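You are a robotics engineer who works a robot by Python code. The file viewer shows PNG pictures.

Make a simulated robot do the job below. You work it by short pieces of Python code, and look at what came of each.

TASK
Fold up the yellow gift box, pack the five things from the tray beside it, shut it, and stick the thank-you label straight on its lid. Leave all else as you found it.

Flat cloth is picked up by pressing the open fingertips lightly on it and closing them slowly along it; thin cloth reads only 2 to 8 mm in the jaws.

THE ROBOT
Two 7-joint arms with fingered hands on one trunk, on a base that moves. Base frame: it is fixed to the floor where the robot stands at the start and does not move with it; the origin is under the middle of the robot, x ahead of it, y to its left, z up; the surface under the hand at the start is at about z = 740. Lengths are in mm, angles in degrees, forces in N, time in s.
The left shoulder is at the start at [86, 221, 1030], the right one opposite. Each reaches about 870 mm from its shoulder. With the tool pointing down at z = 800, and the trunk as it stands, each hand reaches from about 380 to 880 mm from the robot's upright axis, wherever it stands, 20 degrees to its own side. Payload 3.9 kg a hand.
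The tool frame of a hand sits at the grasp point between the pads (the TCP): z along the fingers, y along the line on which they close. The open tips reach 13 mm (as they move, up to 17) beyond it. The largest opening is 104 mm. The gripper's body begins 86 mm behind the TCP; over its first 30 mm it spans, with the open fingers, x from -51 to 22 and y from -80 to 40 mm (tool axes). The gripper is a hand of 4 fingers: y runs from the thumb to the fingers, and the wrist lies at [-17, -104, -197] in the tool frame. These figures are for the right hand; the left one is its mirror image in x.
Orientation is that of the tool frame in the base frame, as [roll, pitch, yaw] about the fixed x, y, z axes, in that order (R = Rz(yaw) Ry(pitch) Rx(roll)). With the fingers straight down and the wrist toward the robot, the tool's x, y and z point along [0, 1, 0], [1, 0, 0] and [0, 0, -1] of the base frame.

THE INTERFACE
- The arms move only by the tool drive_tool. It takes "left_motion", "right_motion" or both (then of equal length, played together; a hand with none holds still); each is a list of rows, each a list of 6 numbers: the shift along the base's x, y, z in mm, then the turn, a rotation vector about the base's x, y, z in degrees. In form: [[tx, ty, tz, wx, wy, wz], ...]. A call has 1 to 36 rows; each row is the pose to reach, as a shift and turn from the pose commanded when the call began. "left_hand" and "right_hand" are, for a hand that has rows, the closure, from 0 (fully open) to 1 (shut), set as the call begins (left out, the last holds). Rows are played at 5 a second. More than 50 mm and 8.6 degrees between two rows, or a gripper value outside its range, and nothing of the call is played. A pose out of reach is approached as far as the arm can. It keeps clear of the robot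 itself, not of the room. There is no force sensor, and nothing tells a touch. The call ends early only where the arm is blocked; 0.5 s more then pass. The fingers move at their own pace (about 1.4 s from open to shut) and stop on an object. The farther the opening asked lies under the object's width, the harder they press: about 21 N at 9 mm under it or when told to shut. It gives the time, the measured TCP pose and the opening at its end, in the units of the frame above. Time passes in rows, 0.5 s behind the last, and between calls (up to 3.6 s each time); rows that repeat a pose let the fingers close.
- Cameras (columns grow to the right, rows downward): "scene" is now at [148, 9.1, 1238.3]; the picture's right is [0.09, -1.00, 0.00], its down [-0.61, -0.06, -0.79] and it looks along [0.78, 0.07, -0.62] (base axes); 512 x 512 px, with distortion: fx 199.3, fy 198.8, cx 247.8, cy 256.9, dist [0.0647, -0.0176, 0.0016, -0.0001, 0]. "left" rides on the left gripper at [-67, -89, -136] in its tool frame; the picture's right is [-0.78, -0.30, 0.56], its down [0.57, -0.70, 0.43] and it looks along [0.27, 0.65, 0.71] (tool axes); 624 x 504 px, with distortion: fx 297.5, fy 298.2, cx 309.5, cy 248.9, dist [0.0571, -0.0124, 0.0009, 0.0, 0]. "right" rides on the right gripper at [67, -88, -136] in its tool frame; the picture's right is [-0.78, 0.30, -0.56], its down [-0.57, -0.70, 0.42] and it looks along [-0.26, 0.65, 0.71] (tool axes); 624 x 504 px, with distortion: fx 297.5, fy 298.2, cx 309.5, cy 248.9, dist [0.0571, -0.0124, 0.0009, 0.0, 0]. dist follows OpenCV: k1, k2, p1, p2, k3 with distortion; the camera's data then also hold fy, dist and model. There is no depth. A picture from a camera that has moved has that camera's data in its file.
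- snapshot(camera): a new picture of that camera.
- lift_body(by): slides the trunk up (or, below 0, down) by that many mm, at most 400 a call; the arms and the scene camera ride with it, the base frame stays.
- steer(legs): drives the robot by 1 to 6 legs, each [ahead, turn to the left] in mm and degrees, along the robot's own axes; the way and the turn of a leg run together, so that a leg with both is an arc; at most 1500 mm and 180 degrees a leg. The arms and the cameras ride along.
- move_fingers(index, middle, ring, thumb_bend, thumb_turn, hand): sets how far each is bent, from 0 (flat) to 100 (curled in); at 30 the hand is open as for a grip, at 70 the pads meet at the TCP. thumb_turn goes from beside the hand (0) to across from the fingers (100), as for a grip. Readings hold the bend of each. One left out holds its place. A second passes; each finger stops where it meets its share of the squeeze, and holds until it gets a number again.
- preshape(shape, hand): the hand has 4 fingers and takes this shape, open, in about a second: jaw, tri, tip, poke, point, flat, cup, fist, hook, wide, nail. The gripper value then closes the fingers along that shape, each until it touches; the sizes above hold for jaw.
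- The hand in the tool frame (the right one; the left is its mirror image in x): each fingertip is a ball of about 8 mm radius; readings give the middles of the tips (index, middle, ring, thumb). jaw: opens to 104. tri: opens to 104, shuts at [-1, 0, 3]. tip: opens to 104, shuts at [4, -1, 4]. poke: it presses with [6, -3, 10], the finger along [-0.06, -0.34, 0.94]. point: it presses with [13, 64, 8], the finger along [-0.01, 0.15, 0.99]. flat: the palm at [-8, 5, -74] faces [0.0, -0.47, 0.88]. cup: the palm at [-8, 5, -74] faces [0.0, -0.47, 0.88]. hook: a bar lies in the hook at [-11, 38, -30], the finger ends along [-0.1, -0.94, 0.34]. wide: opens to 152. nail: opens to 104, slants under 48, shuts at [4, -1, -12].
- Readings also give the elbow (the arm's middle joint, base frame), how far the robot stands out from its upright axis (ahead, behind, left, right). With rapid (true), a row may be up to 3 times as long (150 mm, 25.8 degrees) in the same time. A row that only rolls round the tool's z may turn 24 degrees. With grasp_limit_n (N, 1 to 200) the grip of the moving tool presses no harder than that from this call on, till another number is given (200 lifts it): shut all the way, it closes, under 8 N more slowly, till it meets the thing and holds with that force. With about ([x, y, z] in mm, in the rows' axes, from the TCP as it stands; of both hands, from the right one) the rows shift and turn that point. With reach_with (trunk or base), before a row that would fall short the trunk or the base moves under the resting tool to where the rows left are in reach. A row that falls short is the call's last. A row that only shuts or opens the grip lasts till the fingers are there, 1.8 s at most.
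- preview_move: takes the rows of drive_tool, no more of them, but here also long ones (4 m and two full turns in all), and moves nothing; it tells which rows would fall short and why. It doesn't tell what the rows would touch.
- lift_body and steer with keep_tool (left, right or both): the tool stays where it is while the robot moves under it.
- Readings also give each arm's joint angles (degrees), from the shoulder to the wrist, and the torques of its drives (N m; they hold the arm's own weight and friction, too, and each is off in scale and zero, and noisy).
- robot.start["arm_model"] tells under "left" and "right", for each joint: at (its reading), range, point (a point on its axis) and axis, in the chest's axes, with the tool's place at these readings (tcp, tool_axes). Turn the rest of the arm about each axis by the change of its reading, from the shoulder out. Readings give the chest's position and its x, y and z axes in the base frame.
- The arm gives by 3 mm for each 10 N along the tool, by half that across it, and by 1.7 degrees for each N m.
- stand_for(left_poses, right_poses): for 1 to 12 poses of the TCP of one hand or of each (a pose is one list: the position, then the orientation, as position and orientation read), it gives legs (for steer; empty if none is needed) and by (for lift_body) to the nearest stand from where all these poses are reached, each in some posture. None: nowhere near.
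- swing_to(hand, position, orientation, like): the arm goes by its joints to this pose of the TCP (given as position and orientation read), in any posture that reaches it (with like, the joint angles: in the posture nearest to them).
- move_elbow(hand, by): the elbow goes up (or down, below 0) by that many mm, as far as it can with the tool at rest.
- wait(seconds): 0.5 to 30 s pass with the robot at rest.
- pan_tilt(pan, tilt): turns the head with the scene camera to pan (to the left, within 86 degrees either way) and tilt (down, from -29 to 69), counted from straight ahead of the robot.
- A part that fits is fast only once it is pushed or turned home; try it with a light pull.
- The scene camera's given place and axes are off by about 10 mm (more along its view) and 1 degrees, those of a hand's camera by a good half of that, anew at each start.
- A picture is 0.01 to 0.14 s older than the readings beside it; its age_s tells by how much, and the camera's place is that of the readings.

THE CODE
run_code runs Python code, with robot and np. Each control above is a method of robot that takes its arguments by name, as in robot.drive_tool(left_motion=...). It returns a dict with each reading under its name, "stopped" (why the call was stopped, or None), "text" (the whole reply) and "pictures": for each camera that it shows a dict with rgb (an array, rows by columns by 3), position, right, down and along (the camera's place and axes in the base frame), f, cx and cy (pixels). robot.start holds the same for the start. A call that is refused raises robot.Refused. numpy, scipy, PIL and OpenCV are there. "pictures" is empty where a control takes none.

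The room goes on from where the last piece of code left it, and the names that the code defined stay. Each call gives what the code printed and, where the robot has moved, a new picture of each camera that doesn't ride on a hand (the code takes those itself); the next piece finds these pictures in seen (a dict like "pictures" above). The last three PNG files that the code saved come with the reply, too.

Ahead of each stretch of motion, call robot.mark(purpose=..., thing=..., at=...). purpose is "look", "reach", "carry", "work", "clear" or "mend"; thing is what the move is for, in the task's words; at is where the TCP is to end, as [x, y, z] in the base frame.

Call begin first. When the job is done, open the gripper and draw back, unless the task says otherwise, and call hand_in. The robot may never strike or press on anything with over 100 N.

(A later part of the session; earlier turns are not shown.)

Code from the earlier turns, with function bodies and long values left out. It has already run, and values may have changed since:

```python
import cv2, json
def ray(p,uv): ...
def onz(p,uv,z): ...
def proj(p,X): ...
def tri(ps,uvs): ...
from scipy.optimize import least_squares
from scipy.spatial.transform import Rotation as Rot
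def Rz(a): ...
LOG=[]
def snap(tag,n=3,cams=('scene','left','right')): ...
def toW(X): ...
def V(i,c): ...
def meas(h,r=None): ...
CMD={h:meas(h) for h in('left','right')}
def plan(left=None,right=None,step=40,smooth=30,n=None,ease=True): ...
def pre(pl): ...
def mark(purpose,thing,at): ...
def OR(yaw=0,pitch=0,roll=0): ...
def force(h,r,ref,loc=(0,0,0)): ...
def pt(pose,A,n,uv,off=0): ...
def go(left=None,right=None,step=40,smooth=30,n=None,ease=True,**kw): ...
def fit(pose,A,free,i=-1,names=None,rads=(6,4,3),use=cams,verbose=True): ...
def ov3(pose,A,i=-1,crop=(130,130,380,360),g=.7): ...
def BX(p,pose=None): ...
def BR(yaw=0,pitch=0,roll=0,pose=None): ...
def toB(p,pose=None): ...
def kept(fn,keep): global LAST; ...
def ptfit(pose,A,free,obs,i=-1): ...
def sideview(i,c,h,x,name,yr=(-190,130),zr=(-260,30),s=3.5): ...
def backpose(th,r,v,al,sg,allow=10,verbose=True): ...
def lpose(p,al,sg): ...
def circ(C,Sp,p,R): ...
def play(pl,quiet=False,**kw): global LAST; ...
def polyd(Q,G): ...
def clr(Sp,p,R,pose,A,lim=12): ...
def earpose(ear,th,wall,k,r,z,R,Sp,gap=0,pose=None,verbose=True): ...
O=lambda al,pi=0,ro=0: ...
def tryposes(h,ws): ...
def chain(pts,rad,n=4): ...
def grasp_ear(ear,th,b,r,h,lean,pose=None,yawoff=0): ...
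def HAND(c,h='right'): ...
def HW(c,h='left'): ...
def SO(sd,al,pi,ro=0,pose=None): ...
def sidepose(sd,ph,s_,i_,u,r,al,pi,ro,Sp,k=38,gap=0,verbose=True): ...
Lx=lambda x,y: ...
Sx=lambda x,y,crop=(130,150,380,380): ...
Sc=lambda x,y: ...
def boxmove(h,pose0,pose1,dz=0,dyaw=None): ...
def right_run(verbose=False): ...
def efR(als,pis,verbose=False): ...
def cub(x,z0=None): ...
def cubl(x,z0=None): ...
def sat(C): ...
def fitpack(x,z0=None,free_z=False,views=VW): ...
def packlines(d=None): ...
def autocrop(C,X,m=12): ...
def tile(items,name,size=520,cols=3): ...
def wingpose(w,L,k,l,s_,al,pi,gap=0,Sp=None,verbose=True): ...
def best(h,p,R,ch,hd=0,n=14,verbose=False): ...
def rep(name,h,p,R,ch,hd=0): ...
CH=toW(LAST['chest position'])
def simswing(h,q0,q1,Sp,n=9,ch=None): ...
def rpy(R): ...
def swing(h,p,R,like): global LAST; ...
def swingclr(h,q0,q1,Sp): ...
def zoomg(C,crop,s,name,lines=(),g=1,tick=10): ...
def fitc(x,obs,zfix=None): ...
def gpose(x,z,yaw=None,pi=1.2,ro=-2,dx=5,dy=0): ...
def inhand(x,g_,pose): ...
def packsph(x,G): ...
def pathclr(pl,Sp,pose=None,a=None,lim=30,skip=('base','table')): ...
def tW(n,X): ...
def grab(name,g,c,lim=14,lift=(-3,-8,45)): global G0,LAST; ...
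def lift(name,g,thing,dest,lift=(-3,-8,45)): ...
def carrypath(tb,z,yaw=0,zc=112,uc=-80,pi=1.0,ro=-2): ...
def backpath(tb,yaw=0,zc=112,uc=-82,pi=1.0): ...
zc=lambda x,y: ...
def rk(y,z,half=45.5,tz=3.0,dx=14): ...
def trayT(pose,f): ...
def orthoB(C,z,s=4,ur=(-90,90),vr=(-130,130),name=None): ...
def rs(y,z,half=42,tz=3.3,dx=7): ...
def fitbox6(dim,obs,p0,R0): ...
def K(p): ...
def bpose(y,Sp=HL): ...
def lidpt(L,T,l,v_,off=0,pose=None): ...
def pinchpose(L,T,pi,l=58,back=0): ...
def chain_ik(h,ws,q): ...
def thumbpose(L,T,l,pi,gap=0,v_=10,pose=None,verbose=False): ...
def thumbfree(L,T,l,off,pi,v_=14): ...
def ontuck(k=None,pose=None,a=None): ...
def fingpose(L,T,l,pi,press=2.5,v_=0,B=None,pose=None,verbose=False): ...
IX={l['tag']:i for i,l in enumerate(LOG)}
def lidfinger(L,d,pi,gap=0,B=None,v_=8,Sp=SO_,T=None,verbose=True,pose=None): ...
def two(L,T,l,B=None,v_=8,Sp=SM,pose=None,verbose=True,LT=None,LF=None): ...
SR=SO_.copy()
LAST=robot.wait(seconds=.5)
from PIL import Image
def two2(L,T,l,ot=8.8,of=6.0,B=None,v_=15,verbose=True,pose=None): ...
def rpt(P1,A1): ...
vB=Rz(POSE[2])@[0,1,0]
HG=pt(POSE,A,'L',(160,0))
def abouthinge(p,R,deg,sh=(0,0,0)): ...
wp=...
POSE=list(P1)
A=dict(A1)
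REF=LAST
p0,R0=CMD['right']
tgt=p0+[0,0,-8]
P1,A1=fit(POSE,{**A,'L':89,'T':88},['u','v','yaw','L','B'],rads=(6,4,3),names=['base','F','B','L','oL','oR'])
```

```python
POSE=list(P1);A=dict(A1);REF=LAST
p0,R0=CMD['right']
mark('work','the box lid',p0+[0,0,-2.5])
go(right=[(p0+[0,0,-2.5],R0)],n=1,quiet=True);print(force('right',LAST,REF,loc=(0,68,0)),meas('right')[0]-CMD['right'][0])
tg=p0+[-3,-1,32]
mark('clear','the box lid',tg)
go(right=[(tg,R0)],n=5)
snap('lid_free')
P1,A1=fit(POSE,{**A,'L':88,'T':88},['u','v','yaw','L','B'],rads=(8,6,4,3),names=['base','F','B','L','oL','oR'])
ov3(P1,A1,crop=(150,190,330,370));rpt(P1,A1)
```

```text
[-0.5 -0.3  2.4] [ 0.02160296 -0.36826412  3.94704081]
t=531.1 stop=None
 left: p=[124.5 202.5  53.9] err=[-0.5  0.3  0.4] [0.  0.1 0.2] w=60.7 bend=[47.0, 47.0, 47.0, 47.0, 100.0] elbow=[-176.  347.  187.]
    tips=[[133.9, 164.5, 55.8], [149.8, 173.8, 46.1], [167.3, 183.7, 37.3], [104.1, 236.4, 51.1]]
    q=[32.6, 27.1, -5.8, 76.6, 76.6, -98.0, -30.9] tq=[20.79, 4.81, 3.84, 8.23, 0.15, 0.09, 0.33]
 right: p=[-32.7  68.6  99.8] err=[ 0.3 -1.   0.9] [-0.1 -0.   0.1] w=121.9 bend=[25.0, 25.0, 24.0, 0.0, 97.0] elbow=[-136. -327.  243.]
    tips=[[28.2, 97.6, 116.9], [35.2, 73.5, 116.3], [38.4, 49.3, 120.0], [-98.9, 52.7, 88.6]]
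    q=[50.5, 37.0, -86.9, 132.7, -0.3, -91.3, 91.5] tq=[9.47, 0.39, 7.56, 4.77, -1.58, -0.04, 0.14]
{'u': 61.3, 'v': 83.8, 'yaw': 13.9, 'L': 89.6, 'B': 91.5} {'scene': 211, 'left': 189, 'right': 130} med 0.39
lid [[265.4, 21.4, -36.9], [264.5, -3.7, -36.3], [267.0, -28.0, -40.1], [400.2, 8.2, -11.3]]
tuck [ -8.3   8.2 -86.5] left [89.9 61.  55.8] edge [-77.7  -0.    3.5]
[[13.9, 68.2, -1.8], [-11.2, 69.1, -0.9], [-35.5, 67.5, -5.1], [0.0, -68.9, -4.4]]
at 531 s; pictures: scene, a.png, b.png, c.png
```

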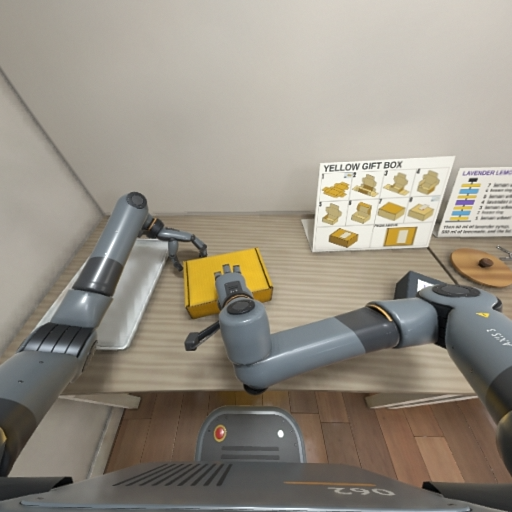

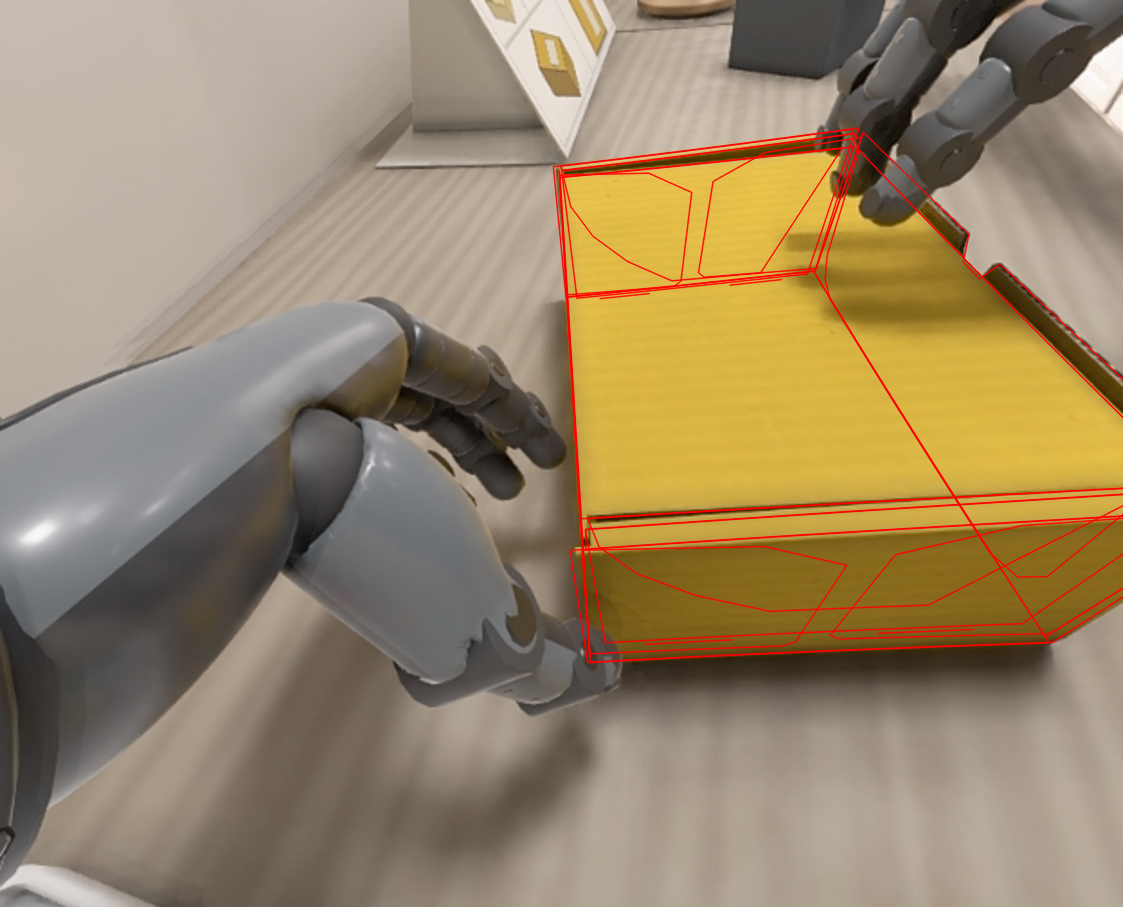

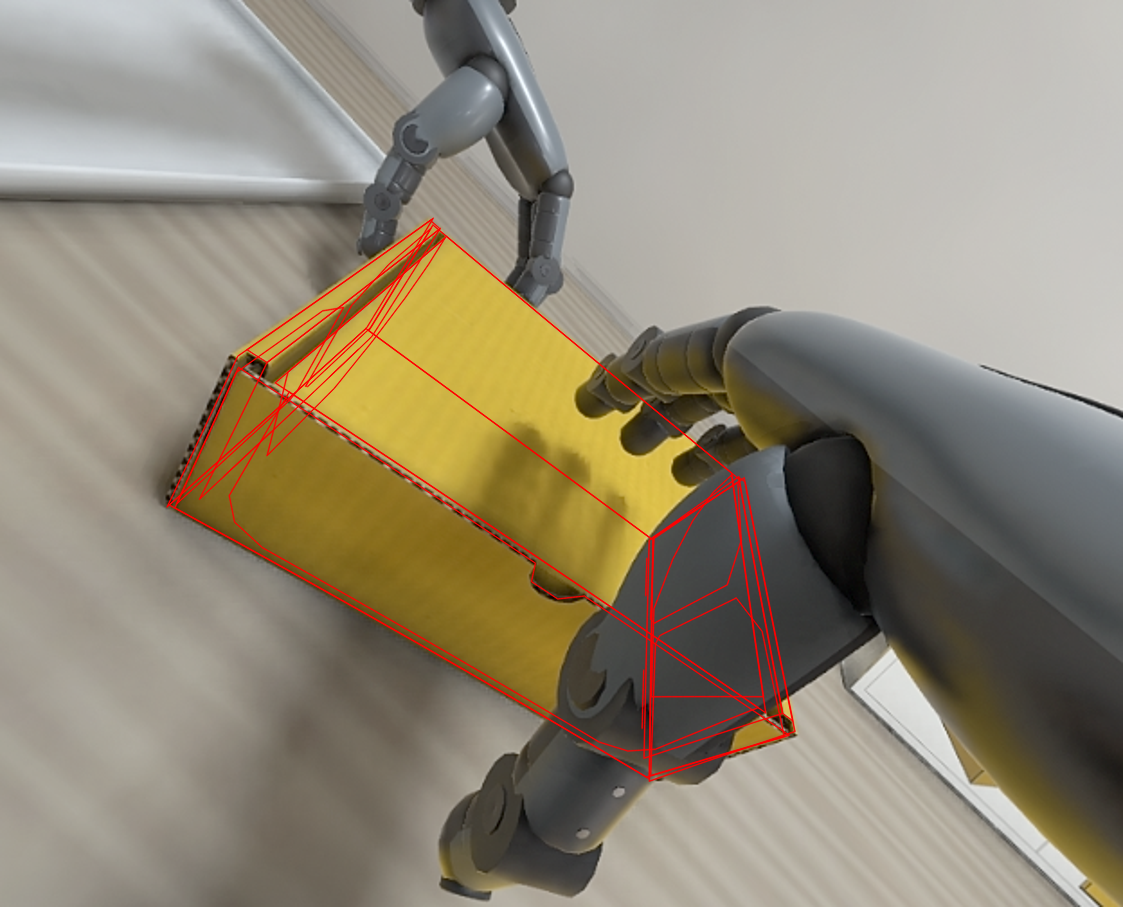

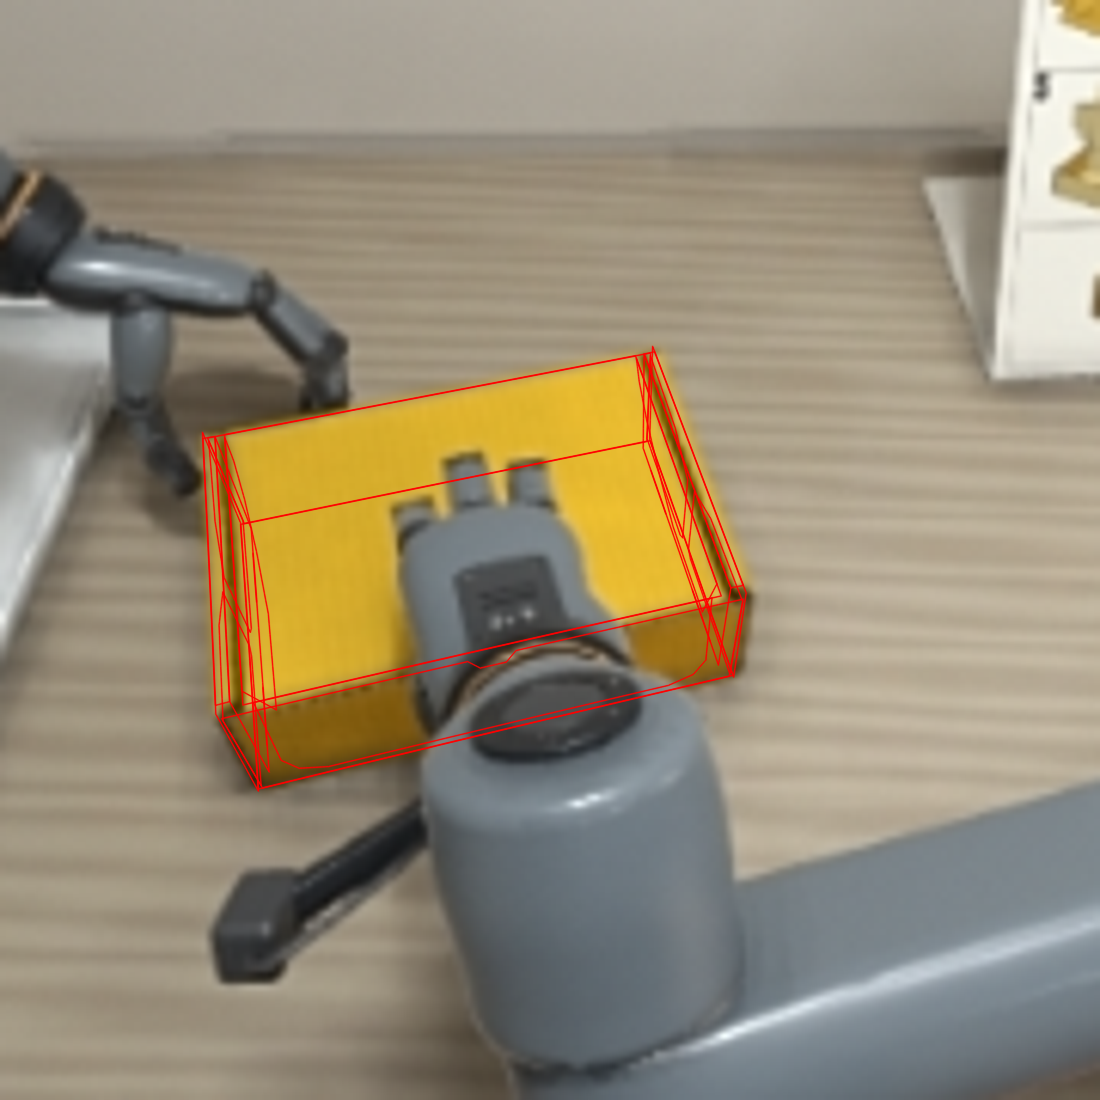

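```python
POSE=list(P1);A=dict(A1)
LABC=np.array([(-1,-537,65),(42,-473,65),(-57,-411,62),(-98,-478,62)],float)
CARD=np.array([230,-420,40.])
res=[];res2=[]
for i,d in enumerate(LOG):
    for c in('scene','left','right'):
        if c not in d:continue
        try:p=V(i,c)
        except Exception:continue
        H,Wd=p['rgb'].shape[:2]
        for P,out in((LABC,res),(CARD+np.array([[0,-60,0],[0,60,0],[20,60,60],[20,-60,60]]),res2)):
            u=proj(p,P)
            if np.all((u[:,0]>0)&(u[:,0]<Wd)&(u[:,1]>0)&(u[:,1]<H)):
                ar=.5*abs(np.dot(u[:,0],np.roll(u[:,1],1))-np.dot(u[:,1],np.roll(u[:,0],1)))
                out.append((round(ar),i,d['tag'],c))
print(sorted(res,reverse=True)[:25]);print(sorted(res2,reverse=True)[:15])
```

```text
[(10478, 0, 'start', 'right'), (7343, 1, 'up', 'right'), (4149, 3, 'stand', 'right'), (1661, 20, 'F125', 'right'), (1288, 122, 'behind', 'scene'), (1284, 117, 'tuck_rel', 'scene'), (1283, 114, 'tuck_pre', 'scene'), (1282, 130, 'thumb_on2', 'scene'), (1281, 135, 'lid_down', 'scene'), (1281, 129, 'thumb_on', 'scene'), (1281, 128, 'lid53', 'scene'), (1281, 127, 'lid52', 'scene'), (1281, 111, 'straws_up', 'scene'), (1281, 100, 'pur_above', 'scene'), (1280, 136, 'lid_home', 'scene'), (1280, 132, 'thumb_on4', 'scene'), (1280, 131, 'thumb_on3', 'scene'), (1280, 126, 'lid50b', 'scene'), (1280, 125, 'lid50', 'scene'), (1280, 124, 'ctx0', 'scene'), (1280, 123, 'lid30', 'scene'), (1280, 116, 'tuck_end', 'scene'), (1280, 110, 'st_above', 'scene'), (1279, 137, 'lid_free', 'scene'), (1279, 102, 'pur_drag', 'scene')]
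[(6044, 18, 'pulled', 'right'), (5384, 51, 'F after', 'right'), (3881, 0, 'start', 'right'), (3619, 1, 'up', 'left'), (3309, 31, 'underL', 'right'), (3302, 30, 'lifted', 'right'), (3252, 25, 'F148', 'right'), (3222, 23, 'F135', 'right'), (2889, 26, 'F148rel', 'right'), (2884, 9, 'slide3', 'right'), (2874, 7, 'slide2', 'right'), (2865, 125, 'lid50', 'right'), (2826, 10, 'lift2', 'right'), (2821, 6, 'slide1', 'right'), (2757, 8, 'lift1', 'right')]
at 531 s; pictures: none, as the robot has not moved
```

```python
def cropview(i,c,P,m=40,size=1000,name='a.png',lines=(),g=1):
    p=V(i,c);u=proj(p,P);H,Wd=p['rgb'].shape[:2]
    cr=(int(max(0,u[:,0].min()-m)),int(max(0,u[:,1].min()-m)),int(min(Wd,u[:,0].max()+m)),int(min(H,u[:,1].max()+m)))
    s=size/max(cr[2]-cr[0],cr[3]-cr[1]);return zoomg(p,cr,s,name,lines=lines,g=g)
LL=[np.r_[LABC,LABC[:1]]]
m0=cropview(0,'right',LABC,50,name='a.png',lines=LL);m1=cropview(1,'right',LABC,50,name='b.png',lines=LL);m3=cropview(3,'right',LABC,50,name='c.png',lines=LL)
```

```text
at 531 s; pictures: a.png, b.png, c.png
```

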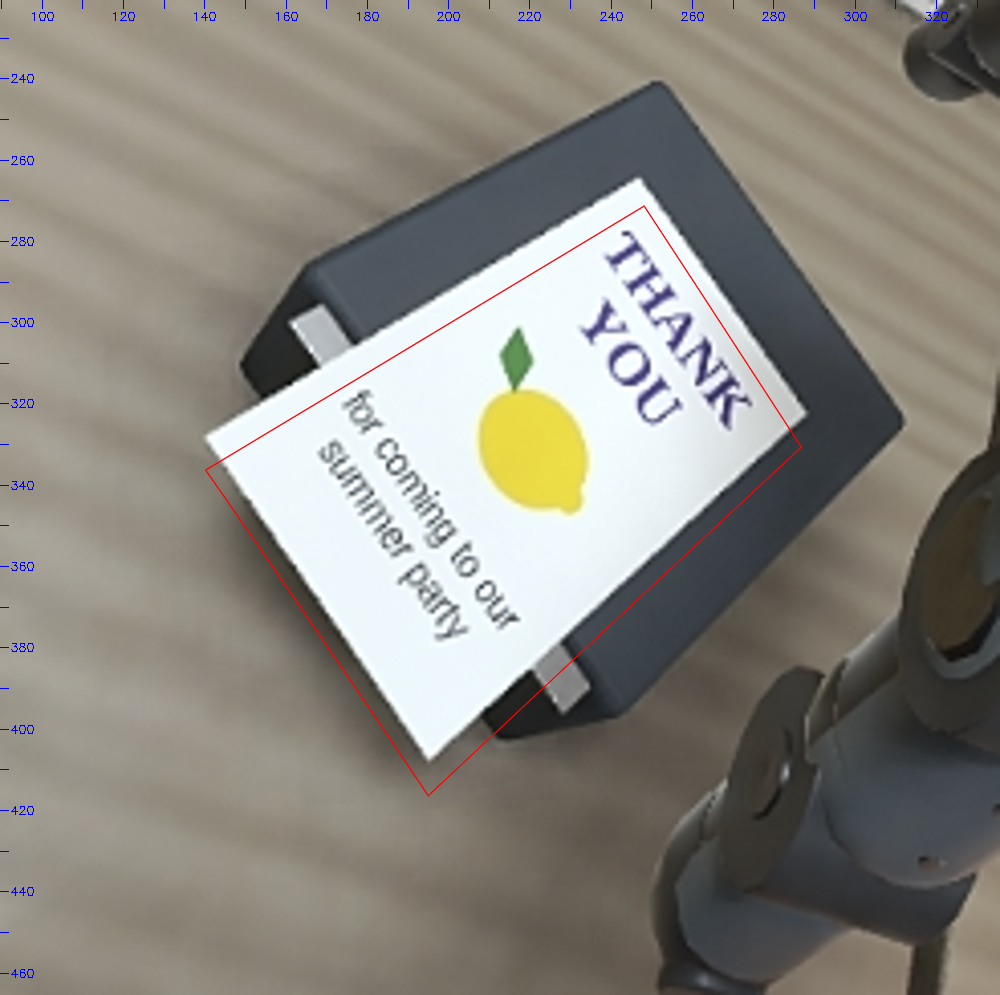

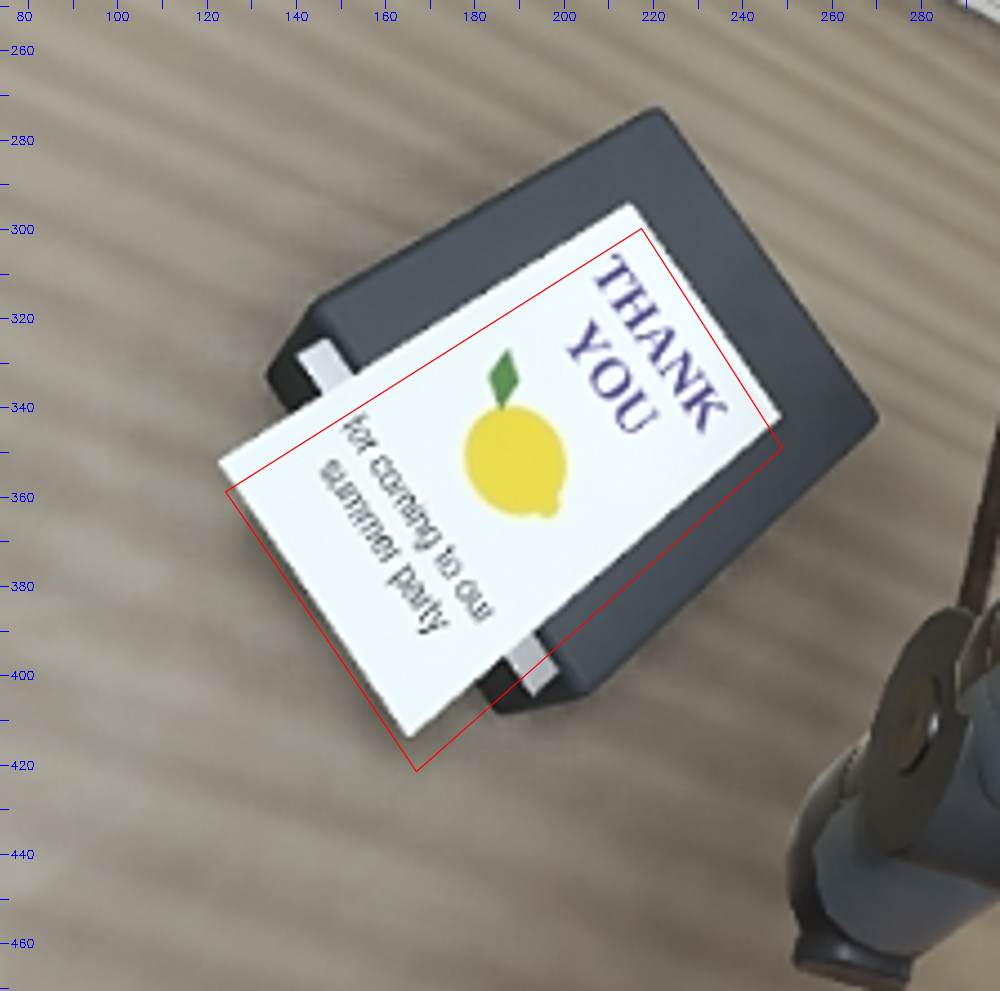

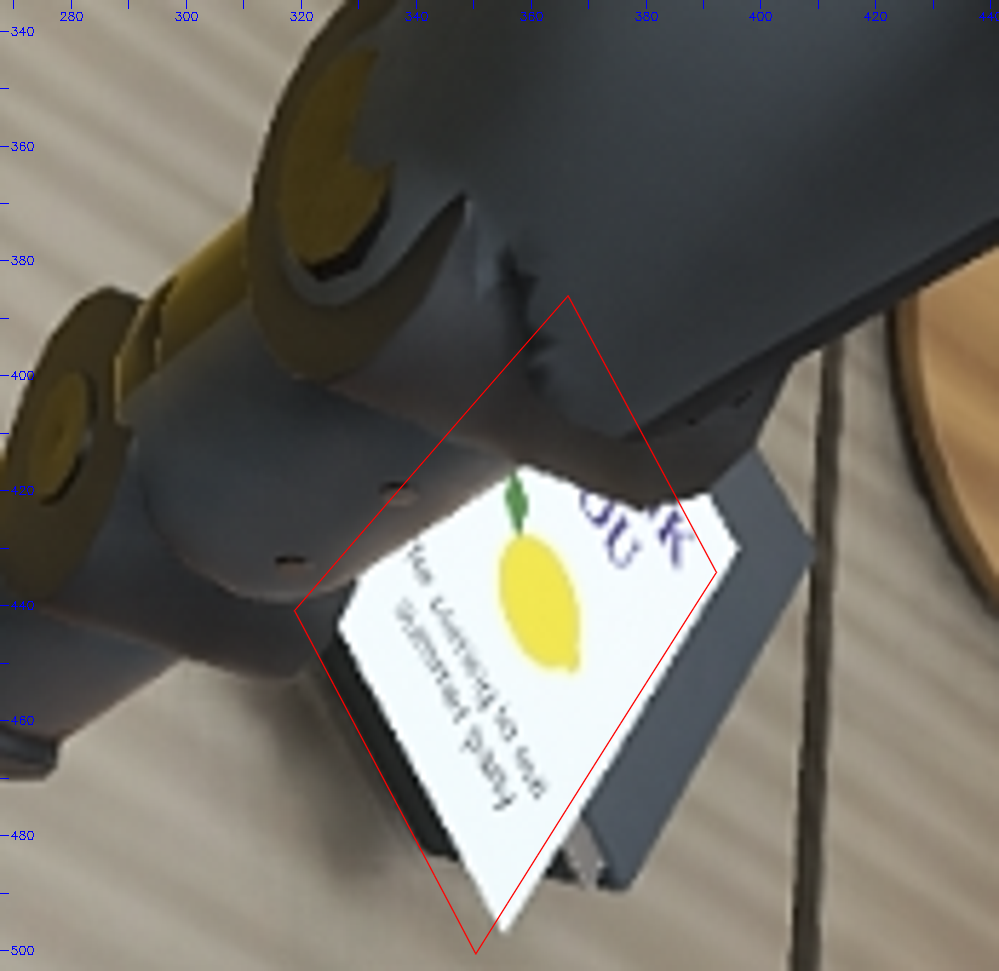

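```python
c0=[m0(806,412),m0(640,177),m0(205,437),m0(429,762)]
c1=[m1(782,416),m1(629,201),m1(218,462),m1(408,738)]
for k in range(4):print(tri([V(0,'right'),V(1,'right')],[c0[k],c1[k]]))
print(tri([V(0,'right'),V(1,'right'),V(3,'right')],[c0[0],c1[0],m3(740,547)]),tri([V(0,'right'),V(1,'right'),V(3,'right')],[c0[3],c1[3],m3(502,935)]))
ms=cropview(IX['st_in'] if 'st_in' in IX else 109,'scene',LABC,30,name='a.png',lines=LL)
mc=cropview(1,'left',CARD+np.array([[0,-90,0],[0,90,0],[20,90,90],[20,-90,90]]),90,name='b.png')
zoomg(V(-1,'scene'),(305,150,465,260),7,'c.png')
```

```text
(array([   3. , -529.9,   76.9]), [0.3, 0.3])
(array([  42.1, -465.3,   77.1]), [1.0, 1.0])
(array([ -53.5, -406.9,   70.3]), [0.7, 0.7])
(array([ -95.6, -468.4,   88.9]), [0.6, 0.6])
(array([   1.5, -528.5,   80.6]), [0.5, 0.4, 0.2]) (array([ -94.6, -470.8,   77.9]), [0.7, 0.9, 0.4])
at 531 s; pictures: a.png, b.png, c.png
```

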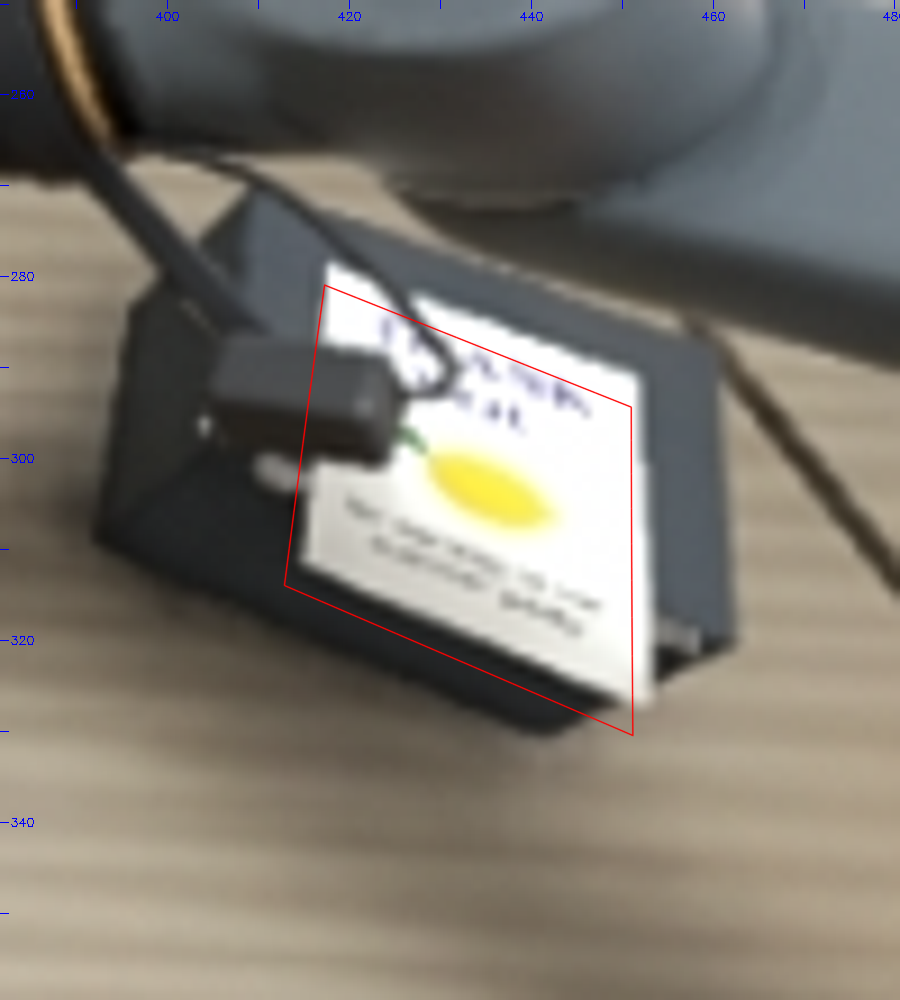

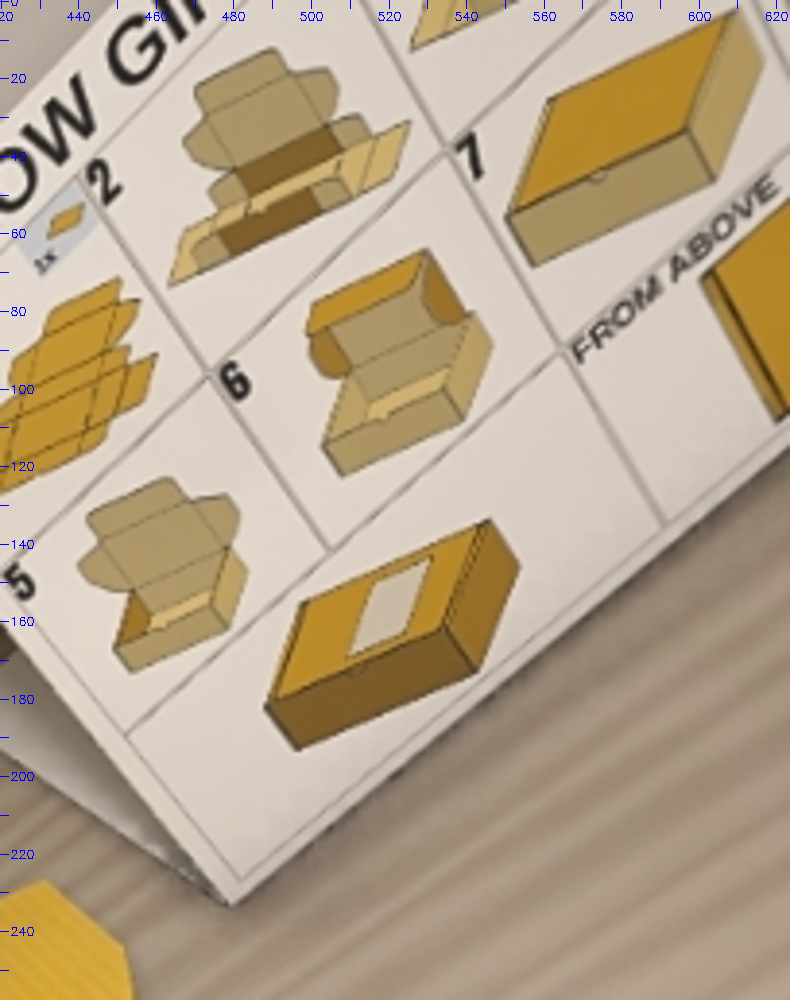

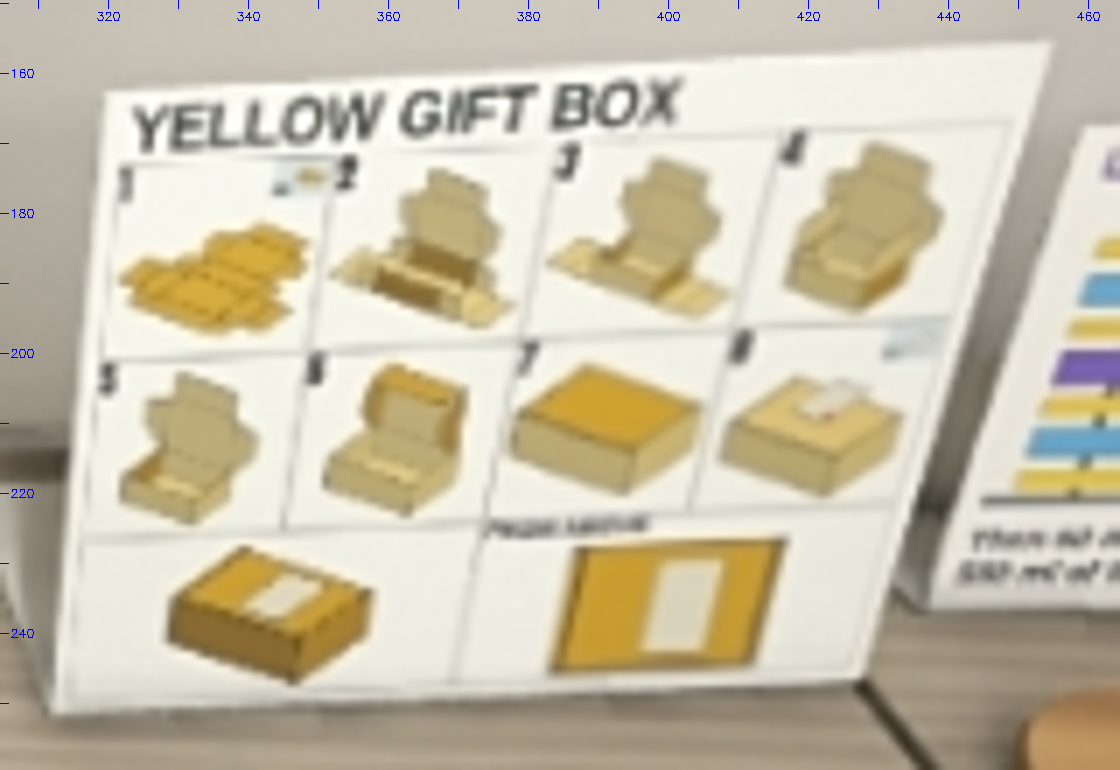

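```python
# card plane from the scene picture
S_=V(-1,'scene');mp=lambda x,y:np.array([(x+.5)/7-.5+305,(y+.5)/7-.5+150])
b0,b1=onz(S_,[mp(54,714),mp(862,679)],0);print(b0.round(),b1.round())
e1=(b1-b0)/np.linalg.norm(b1-b0);nh=np.cross([0,0,1],e1)
best=None
for tl in np.arange(0,45,.5):
    e2=np.cos(np.radians(tl))*np.array([0,0,1])+np.sin(np.radians(tl))*nh;n=np.cross(e1,e2);o=np.array(S_['position'])
    d=ray(S_,[mp(105,93),mp(1054,41)]);X=o+d*(((b0-o)@n)/(d@n))[:,None];w=np.linalg.norm(X[1]-X[0])
    if best is None or abs(w-np.linalg.norm(b1-b0))<best[0]:best=(abs(w-np.linalg.norm(b1-b0)),tl,e2,X)
print(best[1],best[3].round());e2=best[2]
def cardview(i,c,x=(170,400),y=(-10,190),s=4.5):
    p=V(i,c);xs=np.arange(*x,1/s);ys=np.arange(y[1],y[0],-1/s);Xg,Yg=np.meshgrid(xs,ys)
    P=b0+Xg.reshape(-1,1)*e1+Yg.reshape(-1,1)*e2;uv=proj(p,P).astype(np.float32)
    return cv2.remap(p['rgb'],uv[:,0].reshape(Xg.shape),uv[:,1].reshape(Xg.shape),cv2.INTER_CUBIC)
Pp=b0+np.array([[220,5],[370,5],[370,90],[220,90]])@np.array([e1,e2]);res=[]
for i,d in enumerate(LOG):
    for c in('left','right'):
        if c not in d:continue
        p=V(i,c);u=proj(p,Pp);H,Wd=p['rgb'].shape[:2]
        if np.all((u[:,0]>0)&(u[:,0]<Wd)&(u[:,1]>0)&(u[:,1]<H)):
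            cc=u.mean(0).astype(int);px=p['rgb'][cc[1],cc[0]]
            if px.max()>140:res.append((round(.5*abs(np.dot(u[:,0],np.roll(u[:,1],1))-np.dot(u[:,1],np.roll(u[:,0],1)))),i,d['tag'],c))
res.sort(reverse=True);print(res[:10])
for r_,nm in zip(res[:3],'abc'):Image.fromarray(cardview(r_[1],r_[3])).save(nm+'.png')
```

```text
[ 215. -228.    0.] [ 235. -651.    0.]
29.5 [[ 363. -218.  263.]
 [ 383. -641.  263.]]
[(6601, 18, 'pulled', 'right'), (4614, 0, 'start', 'right'), (3388, 1, 'up', 'right'), (2413, 66, 'right off', 'left'), (2412, 62, 'inner shut', 'left'), (2388, 65, 'left pressed', 'left'), (2387, 64, 'inner shut3', 'left'), (2280, 45, 'eBL over', 'left'), (2236, 47, 'eFL over', 'left'), (2234, 48, 'creep?', 'left')]
at 531 s; pictures: a.png, b.png, c.png
```

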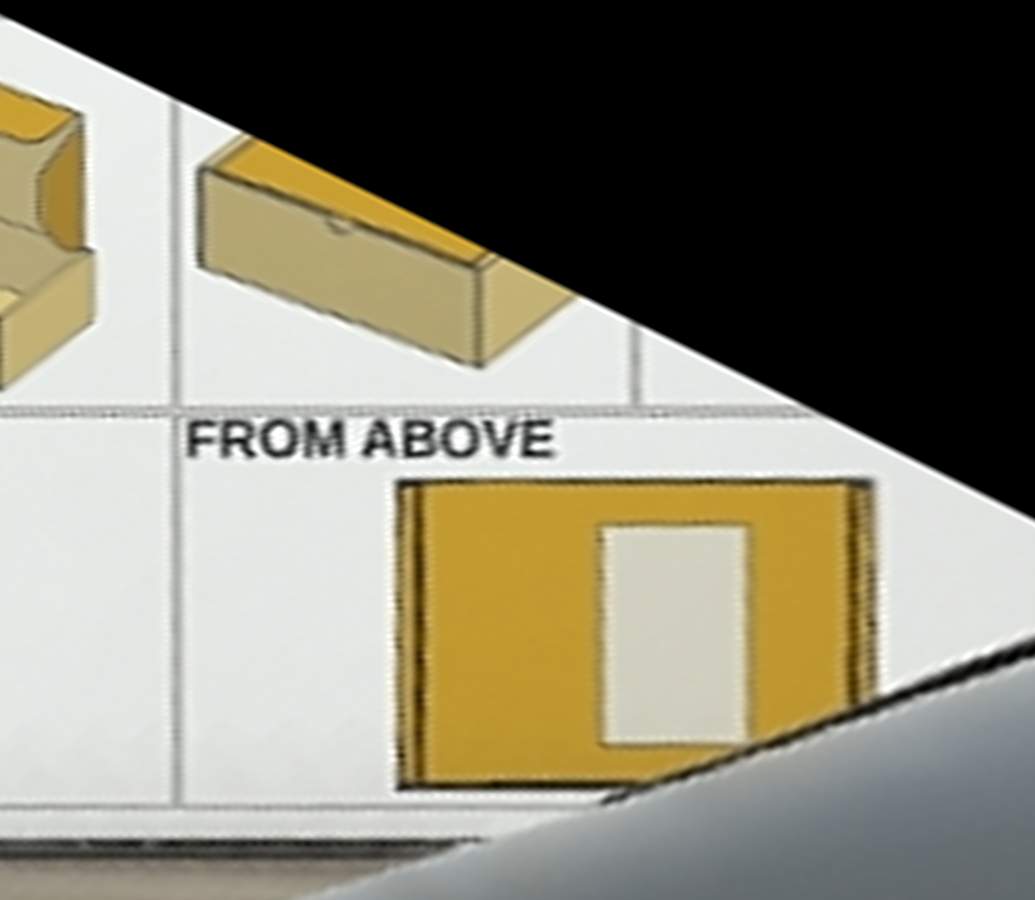

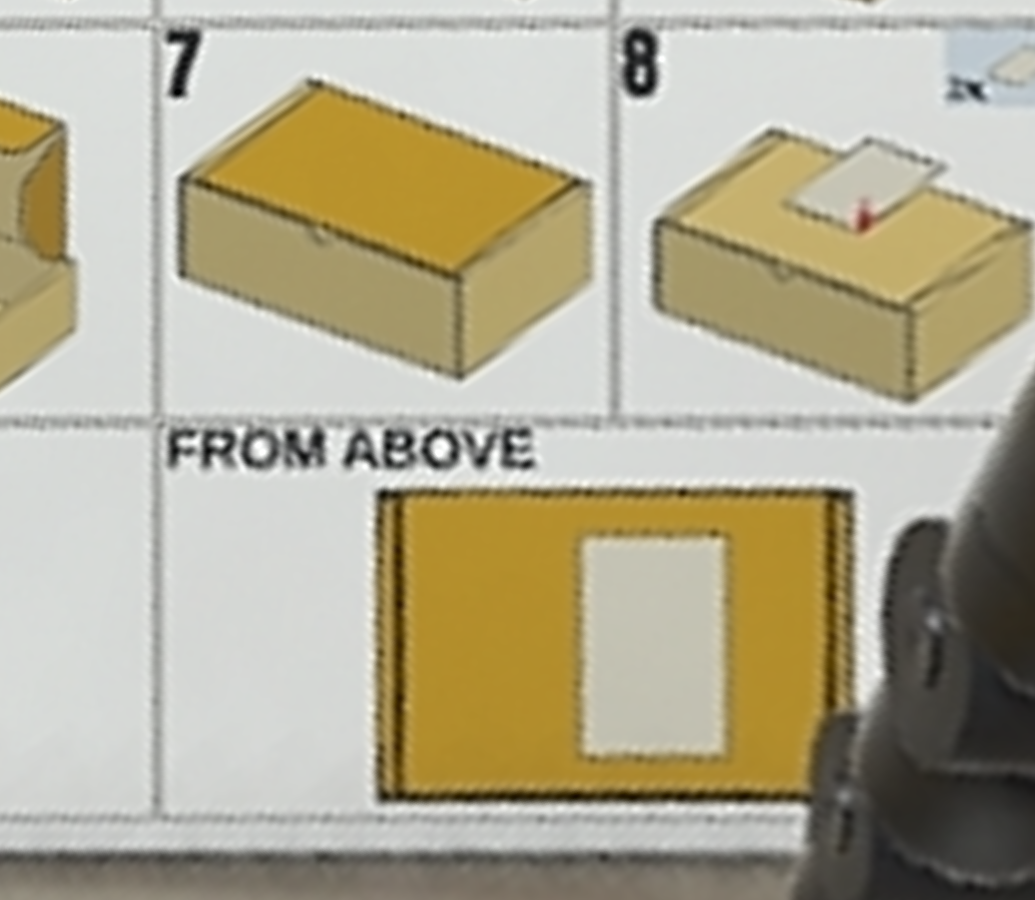

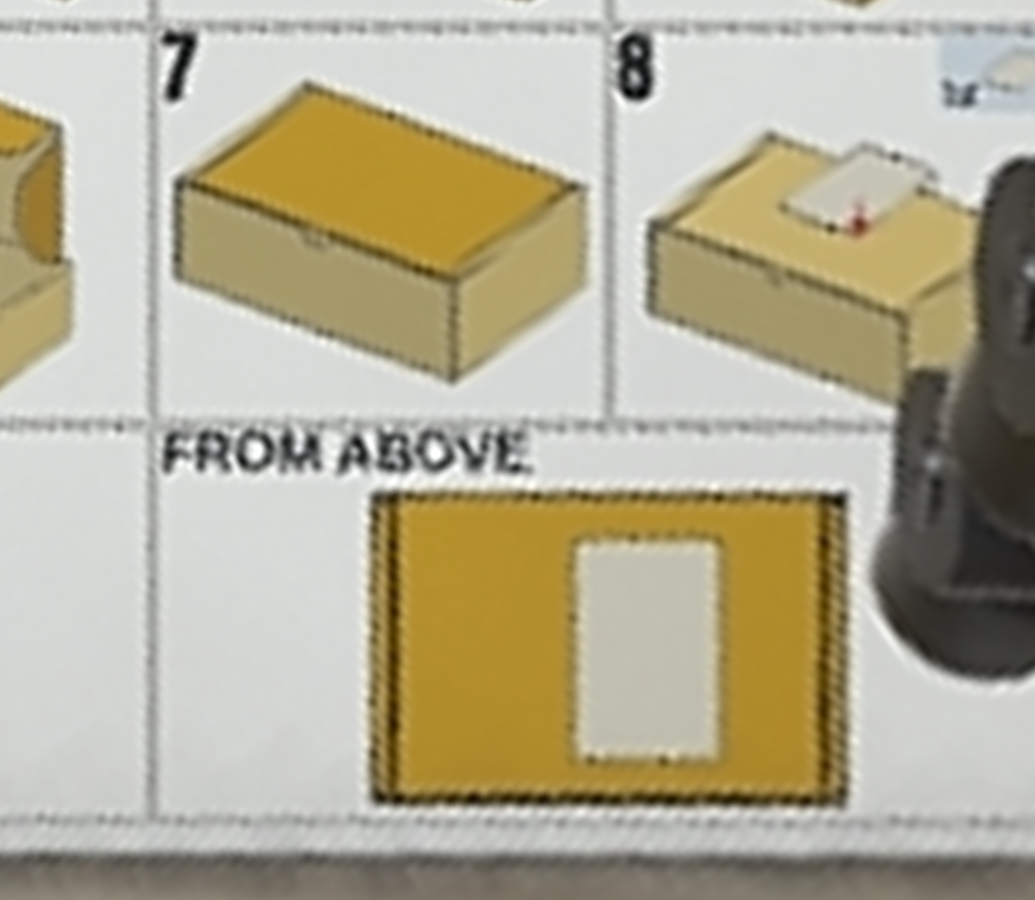

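```python
def rect(x,Lh=57,Wh=38):
    u,v,z,yw=x[:4];Lh=x[4] if len(x)>4 else Lh;Wh=x[5] if len(x)>5 else Wh
    return np.array([[Lh,-Wh,0],[Lh,Wh,0],[-Lh,Wh,0],[-Lh,-Wh,0]])@Rz(yw).T+[u,v,z]
iS=IX['st_in'] if 'st_in' in IX else 109
obs=[(V(0,'right'),k,c0[k]) for k in range(4)]+[(V(1,'right'),k,c1[k]) for k in range(4)]+[(V(3,'right'),0,m3(740,547)),(V(3,'right'),3,m3(502,935)),(V(3,'right'),2,m3(338,627))][:2]
obs+=[(V(iS,'scene'),0,ms(641,375)),(V(iS,'scene'),1,ms(327,260)),(V(iS,'scene'),2,ms(299,561)),(V(iS,'scene'),3,ms(657,709))]
f=lambda x:np.concatenate([proj(p,rect(x)[k])[0]-uv for p,k,uv in obs])
s=least_squares(f,[-26,-468,78,-32,57,38]);print(s.x.round(1),s.fun.round(1));XL=s.x;print(rect(XL).round(1))
toL=lambda P:((np.array(P)-[XL[0],XL[1],0])@Rz(XL[3])).round(1)
for nm,a,b,c in[('top far right',m0(905,422),m1(879,418),m3(813,553)),('top near right',m0(618,715),m1(585,695),m3(628,888))]:
    X=tri([V(0,'right'),V(1,'right'),V(3,'right')],[a,b,c]);print(nm,toL(X[0]),X[1])
for nm,a in[('top far left',m0(660,80)),('top near left',m0(310,262))]:print(nm,toL(onz(V(0,'right'),[a],76)[0]))
for nm,a in[('bot near left',m0(240,367)),('bot near right',m0(500,740))]:print(nm,toL(onz(V(0,'right'),[a],0)[0]))
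for z in(76,70):
  print(z,[toL(onz(V(0,'right'),[a],z)[0]).tolist() for a in(m0(288,321),m0(322,304),m0(562,713),m0(590,690))])
X=tri([V(0,'right'),V(1,'right'),V(3,'right')],[m0(562,713),m1(535,696),m3(588,890)]);print(toL(X[0]),X[1])
```

```text
[ -26.9 -468.1   78.9  -31.2   56.5   37.6] [ 0.3 -0.1 -0.3 -0.5 -0.8 -0.6 -0.3 -0.4  0.3  0.6  0.6  0.8  0.2  0.8  0.7  1.  -0.5  0.   0.7 -0.2 -0.8 -0.1  0.2  0.3  0.4 -0.6 -1.3 -1.1]
[[   2.  -529.5   78.9]
 [  40.9 -465.2   78.9]
 [ -55.8 -406.7   78.9]
 [ -94.8 -471.    78.9]]
top far right [ 81.4 -57.3  77.3] [0.6, 1.0, 0.6]
top near right [-23.5 -57.1  78.2] [0.6, 0.5, 0.1]
top far left [82.2 57.7 76. ]
top near left [-21.4  58.   76. ]
bot near left [-21.7  57.5   0. ]
bot near right [-21.6 -58.5   0. ]
76 [[-31.7, 49.2, 76.0], [-24.4, 48.8, 76.0], [-31.7, -49.6, 76.0], [-24.7, -50.2, 76.0]]
70 [[-29.7, 50.2, 70.0], [-22.2, 49.8, 70.0], [-29.7, -50.7, 70.0], [-22.5, -51.4, 70.0]]
[-32.3 -49.1  77.9] [0.1, 0.5, 0.5]
at 531 s; pictures: none, as the robot has not moved
```

```python
LX=lambda p:Rz(XL[3])@np.array(p,float)+[XL[0],XL[1],0]
LR=lambda pi,yw=0,ro=0:Rz(XL[3])@OR(yw,pi,ro)
print(toW(LAST['chest position']).round(1) if 'chest position' in LAST else [k for k in LAST if 'chest' in k],CH,{k:LAST[k] for k in LAST if 'stand' in k or 'out' in k})
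for pi in(58,65,70,75):
    p=LX((-47,0,80.5));R=LR(pi);wr=p+R@[-17,-104,-197];cam=p+R@[67,-88,-136];X=HAND(.5)[:,:3]@R.T+p
    print(pi,'wrist',wr.round(),'cam',cam.round(),'zmin',(X[:,2]-HAND(.5)[:,3]).min().round());rep('pick','right',p,R,CH)
    p=BX((-47,-20,112));R=BR(0,pi);rep('lay','right',p,R,CH)
    for (p,R) in[(LX((-47,0,80.5)),LR(pi))]:print(pre(plan(right=[(LX((-100,0,110)),LR(pi)),(p,R)]))[:400])
```

```text
[-442.3   17.1  383.1] [-442.40431636   17.4739678   383.51924124] {"right joints allow a turn about the tool's z of": [30.0, -90.0], 'stands out': [656.0, 243.0, 403.0, 406.0]}
58 wrist [-266. -343.   97.] cam [-171. -303.   78.] zmin 41.0
Traceback (most recent call last):
  File "code224", line 7, in <module>
    print(pi,'wrist',wr.round(),'cam',cam.round(),'zmin',(X[:,2]-HAND(.5)[:,3]).min().round());rep('pick','right',p,R,CH)
                                                                                               ~~~^^^^^^^^^^^^^^^^^^^^^^^
  File "code130", line 18, in rep
    o=best(h,p,R,ch,hd)
TypeError: 'tuple' object is not callable
at 531 s; pictures: none, as the robot has not moved
```

```python
import linecache,re
src=None
for n in range(130,0,-1):
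    t=''.join(linecache.getlines(f'code{n}'))
    m=re.search(r'^def best\(.*?(?=^\S)',t,re.S|re.M)
    if m:src=m.group(0);break
print(n,src);exec(src)
for pi in(58,65,70,75):
    p=LX((-47,0,80.5));R=LR(pi);wr=p+R@[-17,-104,-197];cam=p+R@[67,-88,-136];X=HAND(.5)[:,:3]@R.T+p
    print(pi,'wrist',wr.round(),'cam',cam.round(),'zmin',(X[:,2]-HAND(.5)[:,3]).min().round());rep('pick','right',p,R,CH)
    p=BX((-47,-20,112));R=BR(0,pi);rep('lay','right',p,R,CH)
    print(pre(plan(right=[(LX((-100,0,110)),LR(pi)),(LX((-47,0,80.5)),LR(pi))]))[:400])
```

```text
130 def best(h,p,R,ch,hd=0,n=14,verbose=False):
    Rc_=Rz(hd);pc=Rc_.T@(np.array(p,float)-ch);RR=Rc_.T@R;rg=np.array(AM[h]['range']);out=[]
    seeds=[LAST[h+'_joint angles'],AM[h]['at']]+[[rng.uniform(0,100),rng.uniform(20,100),rng.uniform(-90,20),rng.uniform(40,130),rng.uniform(-120,120),rng.choice([-1,1])*rng.uniform(30,100),rng.uniform(-150,150)] for _ in range(n)]
    for s in seeds:
        q,e=ik(h,pc,RR,s,it=40)
        if e<1:
            m=np.minimum(q-rg[:,0],rg[:,1]-q).min();el=Rc_@fk(h,q)[2][3]+ch;out.append((m,q,el))
    if not out:return None
    o={}
    for sg in(1,-1):
        c=[x for x in out if np.sign(x[1][5])==sg and x[2][2]>70 and x[2][1]<560]
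        if c:o[sg]=max(c,key=lambda x:x[0])
    return o

58 wrist [-266. -343.   97.] cam [-171. -303.   78.] zmin 41.0
  pick +1 m=10 q=[-43, -13, 11, 131, 28, 5, -26] el=[-537, -130, 152] | -1 m=22 q=[-25, 91, -47, 117, -62, -89, 150] el=[-406, -494, 370]
  lay +1 m=15 q=[-30, 1, -34, 129, 129, 9, -143] el=[-500, -184, 121] | -1 m=34 q=[-14, 16, -46, 110, -100, -31, 101] el=[-428, -263, 104]
every row is in reach
right fingertips at the last pose, as now bent (base frame): [[523.0, -198.0, 880.0], [515.0, -220.0, 881.0], [501.0, -242.0, 882.0], [450.0, -180.0, 765.0]]
65 wrist [-266. -343.   69.] cam [-170. -303.   58.] zmin 21.0
  pick +1 m=13 q=[-49, 51, -6, 131, 96, 61, -58] el=[-553, -407, 264] | -1 m=22 q=[-44, 61, -15, 110, -87, -70, 144] el=[-516, -441, 281]
  lay +1 m=18 q=[-35, -5, -45, 123, 44, 10, -70] el=[-516, -146, 135] | -1 m=38 q=[-4, 25, -53, 106, -103, -44, 112] el=[-376, -305, 110]
every row is in reach
right fingertips at the last pose, as now bent (base frame): [[516.0, -195.0, 884.0], [508.0, -217.0, 884.0], [494.0, -239.0, 885.0], [456.0, -183.0, 761.0]]
70 wrist [-265. -344.   50.] cam [-167. -305.   44.] zmin 2.0
  pick +1 m=14 q=[-15, 87, -51, 129, 112, 101, -49] el=[-391, -493, 343] | -1 m=25 q=[-35, 70, -29, 106, -83, -84, 147] el=[-471, -466, 294]
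  lay +1 m=23 q=[-26, 5, -47, 121, 52, 22, -71] el=[-486, -202, 114] | -1 m=41 q=[2, 28, -58, 103, -105, -52, 118] el=[-347, -318, 117]
every row is in reach
right fingertips at the last pose, as now bent (base frame): [[511.0, -193.0, 886.0], [503.0, -215.0, 887.0], [489.0, -236.0, 887.0], [461.0, -185.0, 758.0]]
75 wrist [-262. -346.   31.] cam [-164. -307.   31.] zmin -17.0
  pick +1 m=21 q=[-45, 10, 2, 120, 45, 40, -34] el=[-567, -236, 164] | -1 m=16 q=[-20, 78, -50, 103, -76, -99, 150] el=[-416, -482, 304]
  lay +1 m=3 q=[-41, -20, -39, 103, -25, 33, -9] el=[-512, -78, 158] | -1 m=45 q=[9, 31, -65, 99, -104, -61, 122] el=[-310, -328, 127]
every row is in reach
right fingertips at the last pose, as now bent (base frame): [[506.0, -190.0, 888.0], [498.0, -213.0, 888.0], [484.0, -234.0, 888.0], [467.0, -187.0, 756.0]]
at 531 s; pictures: scene
```

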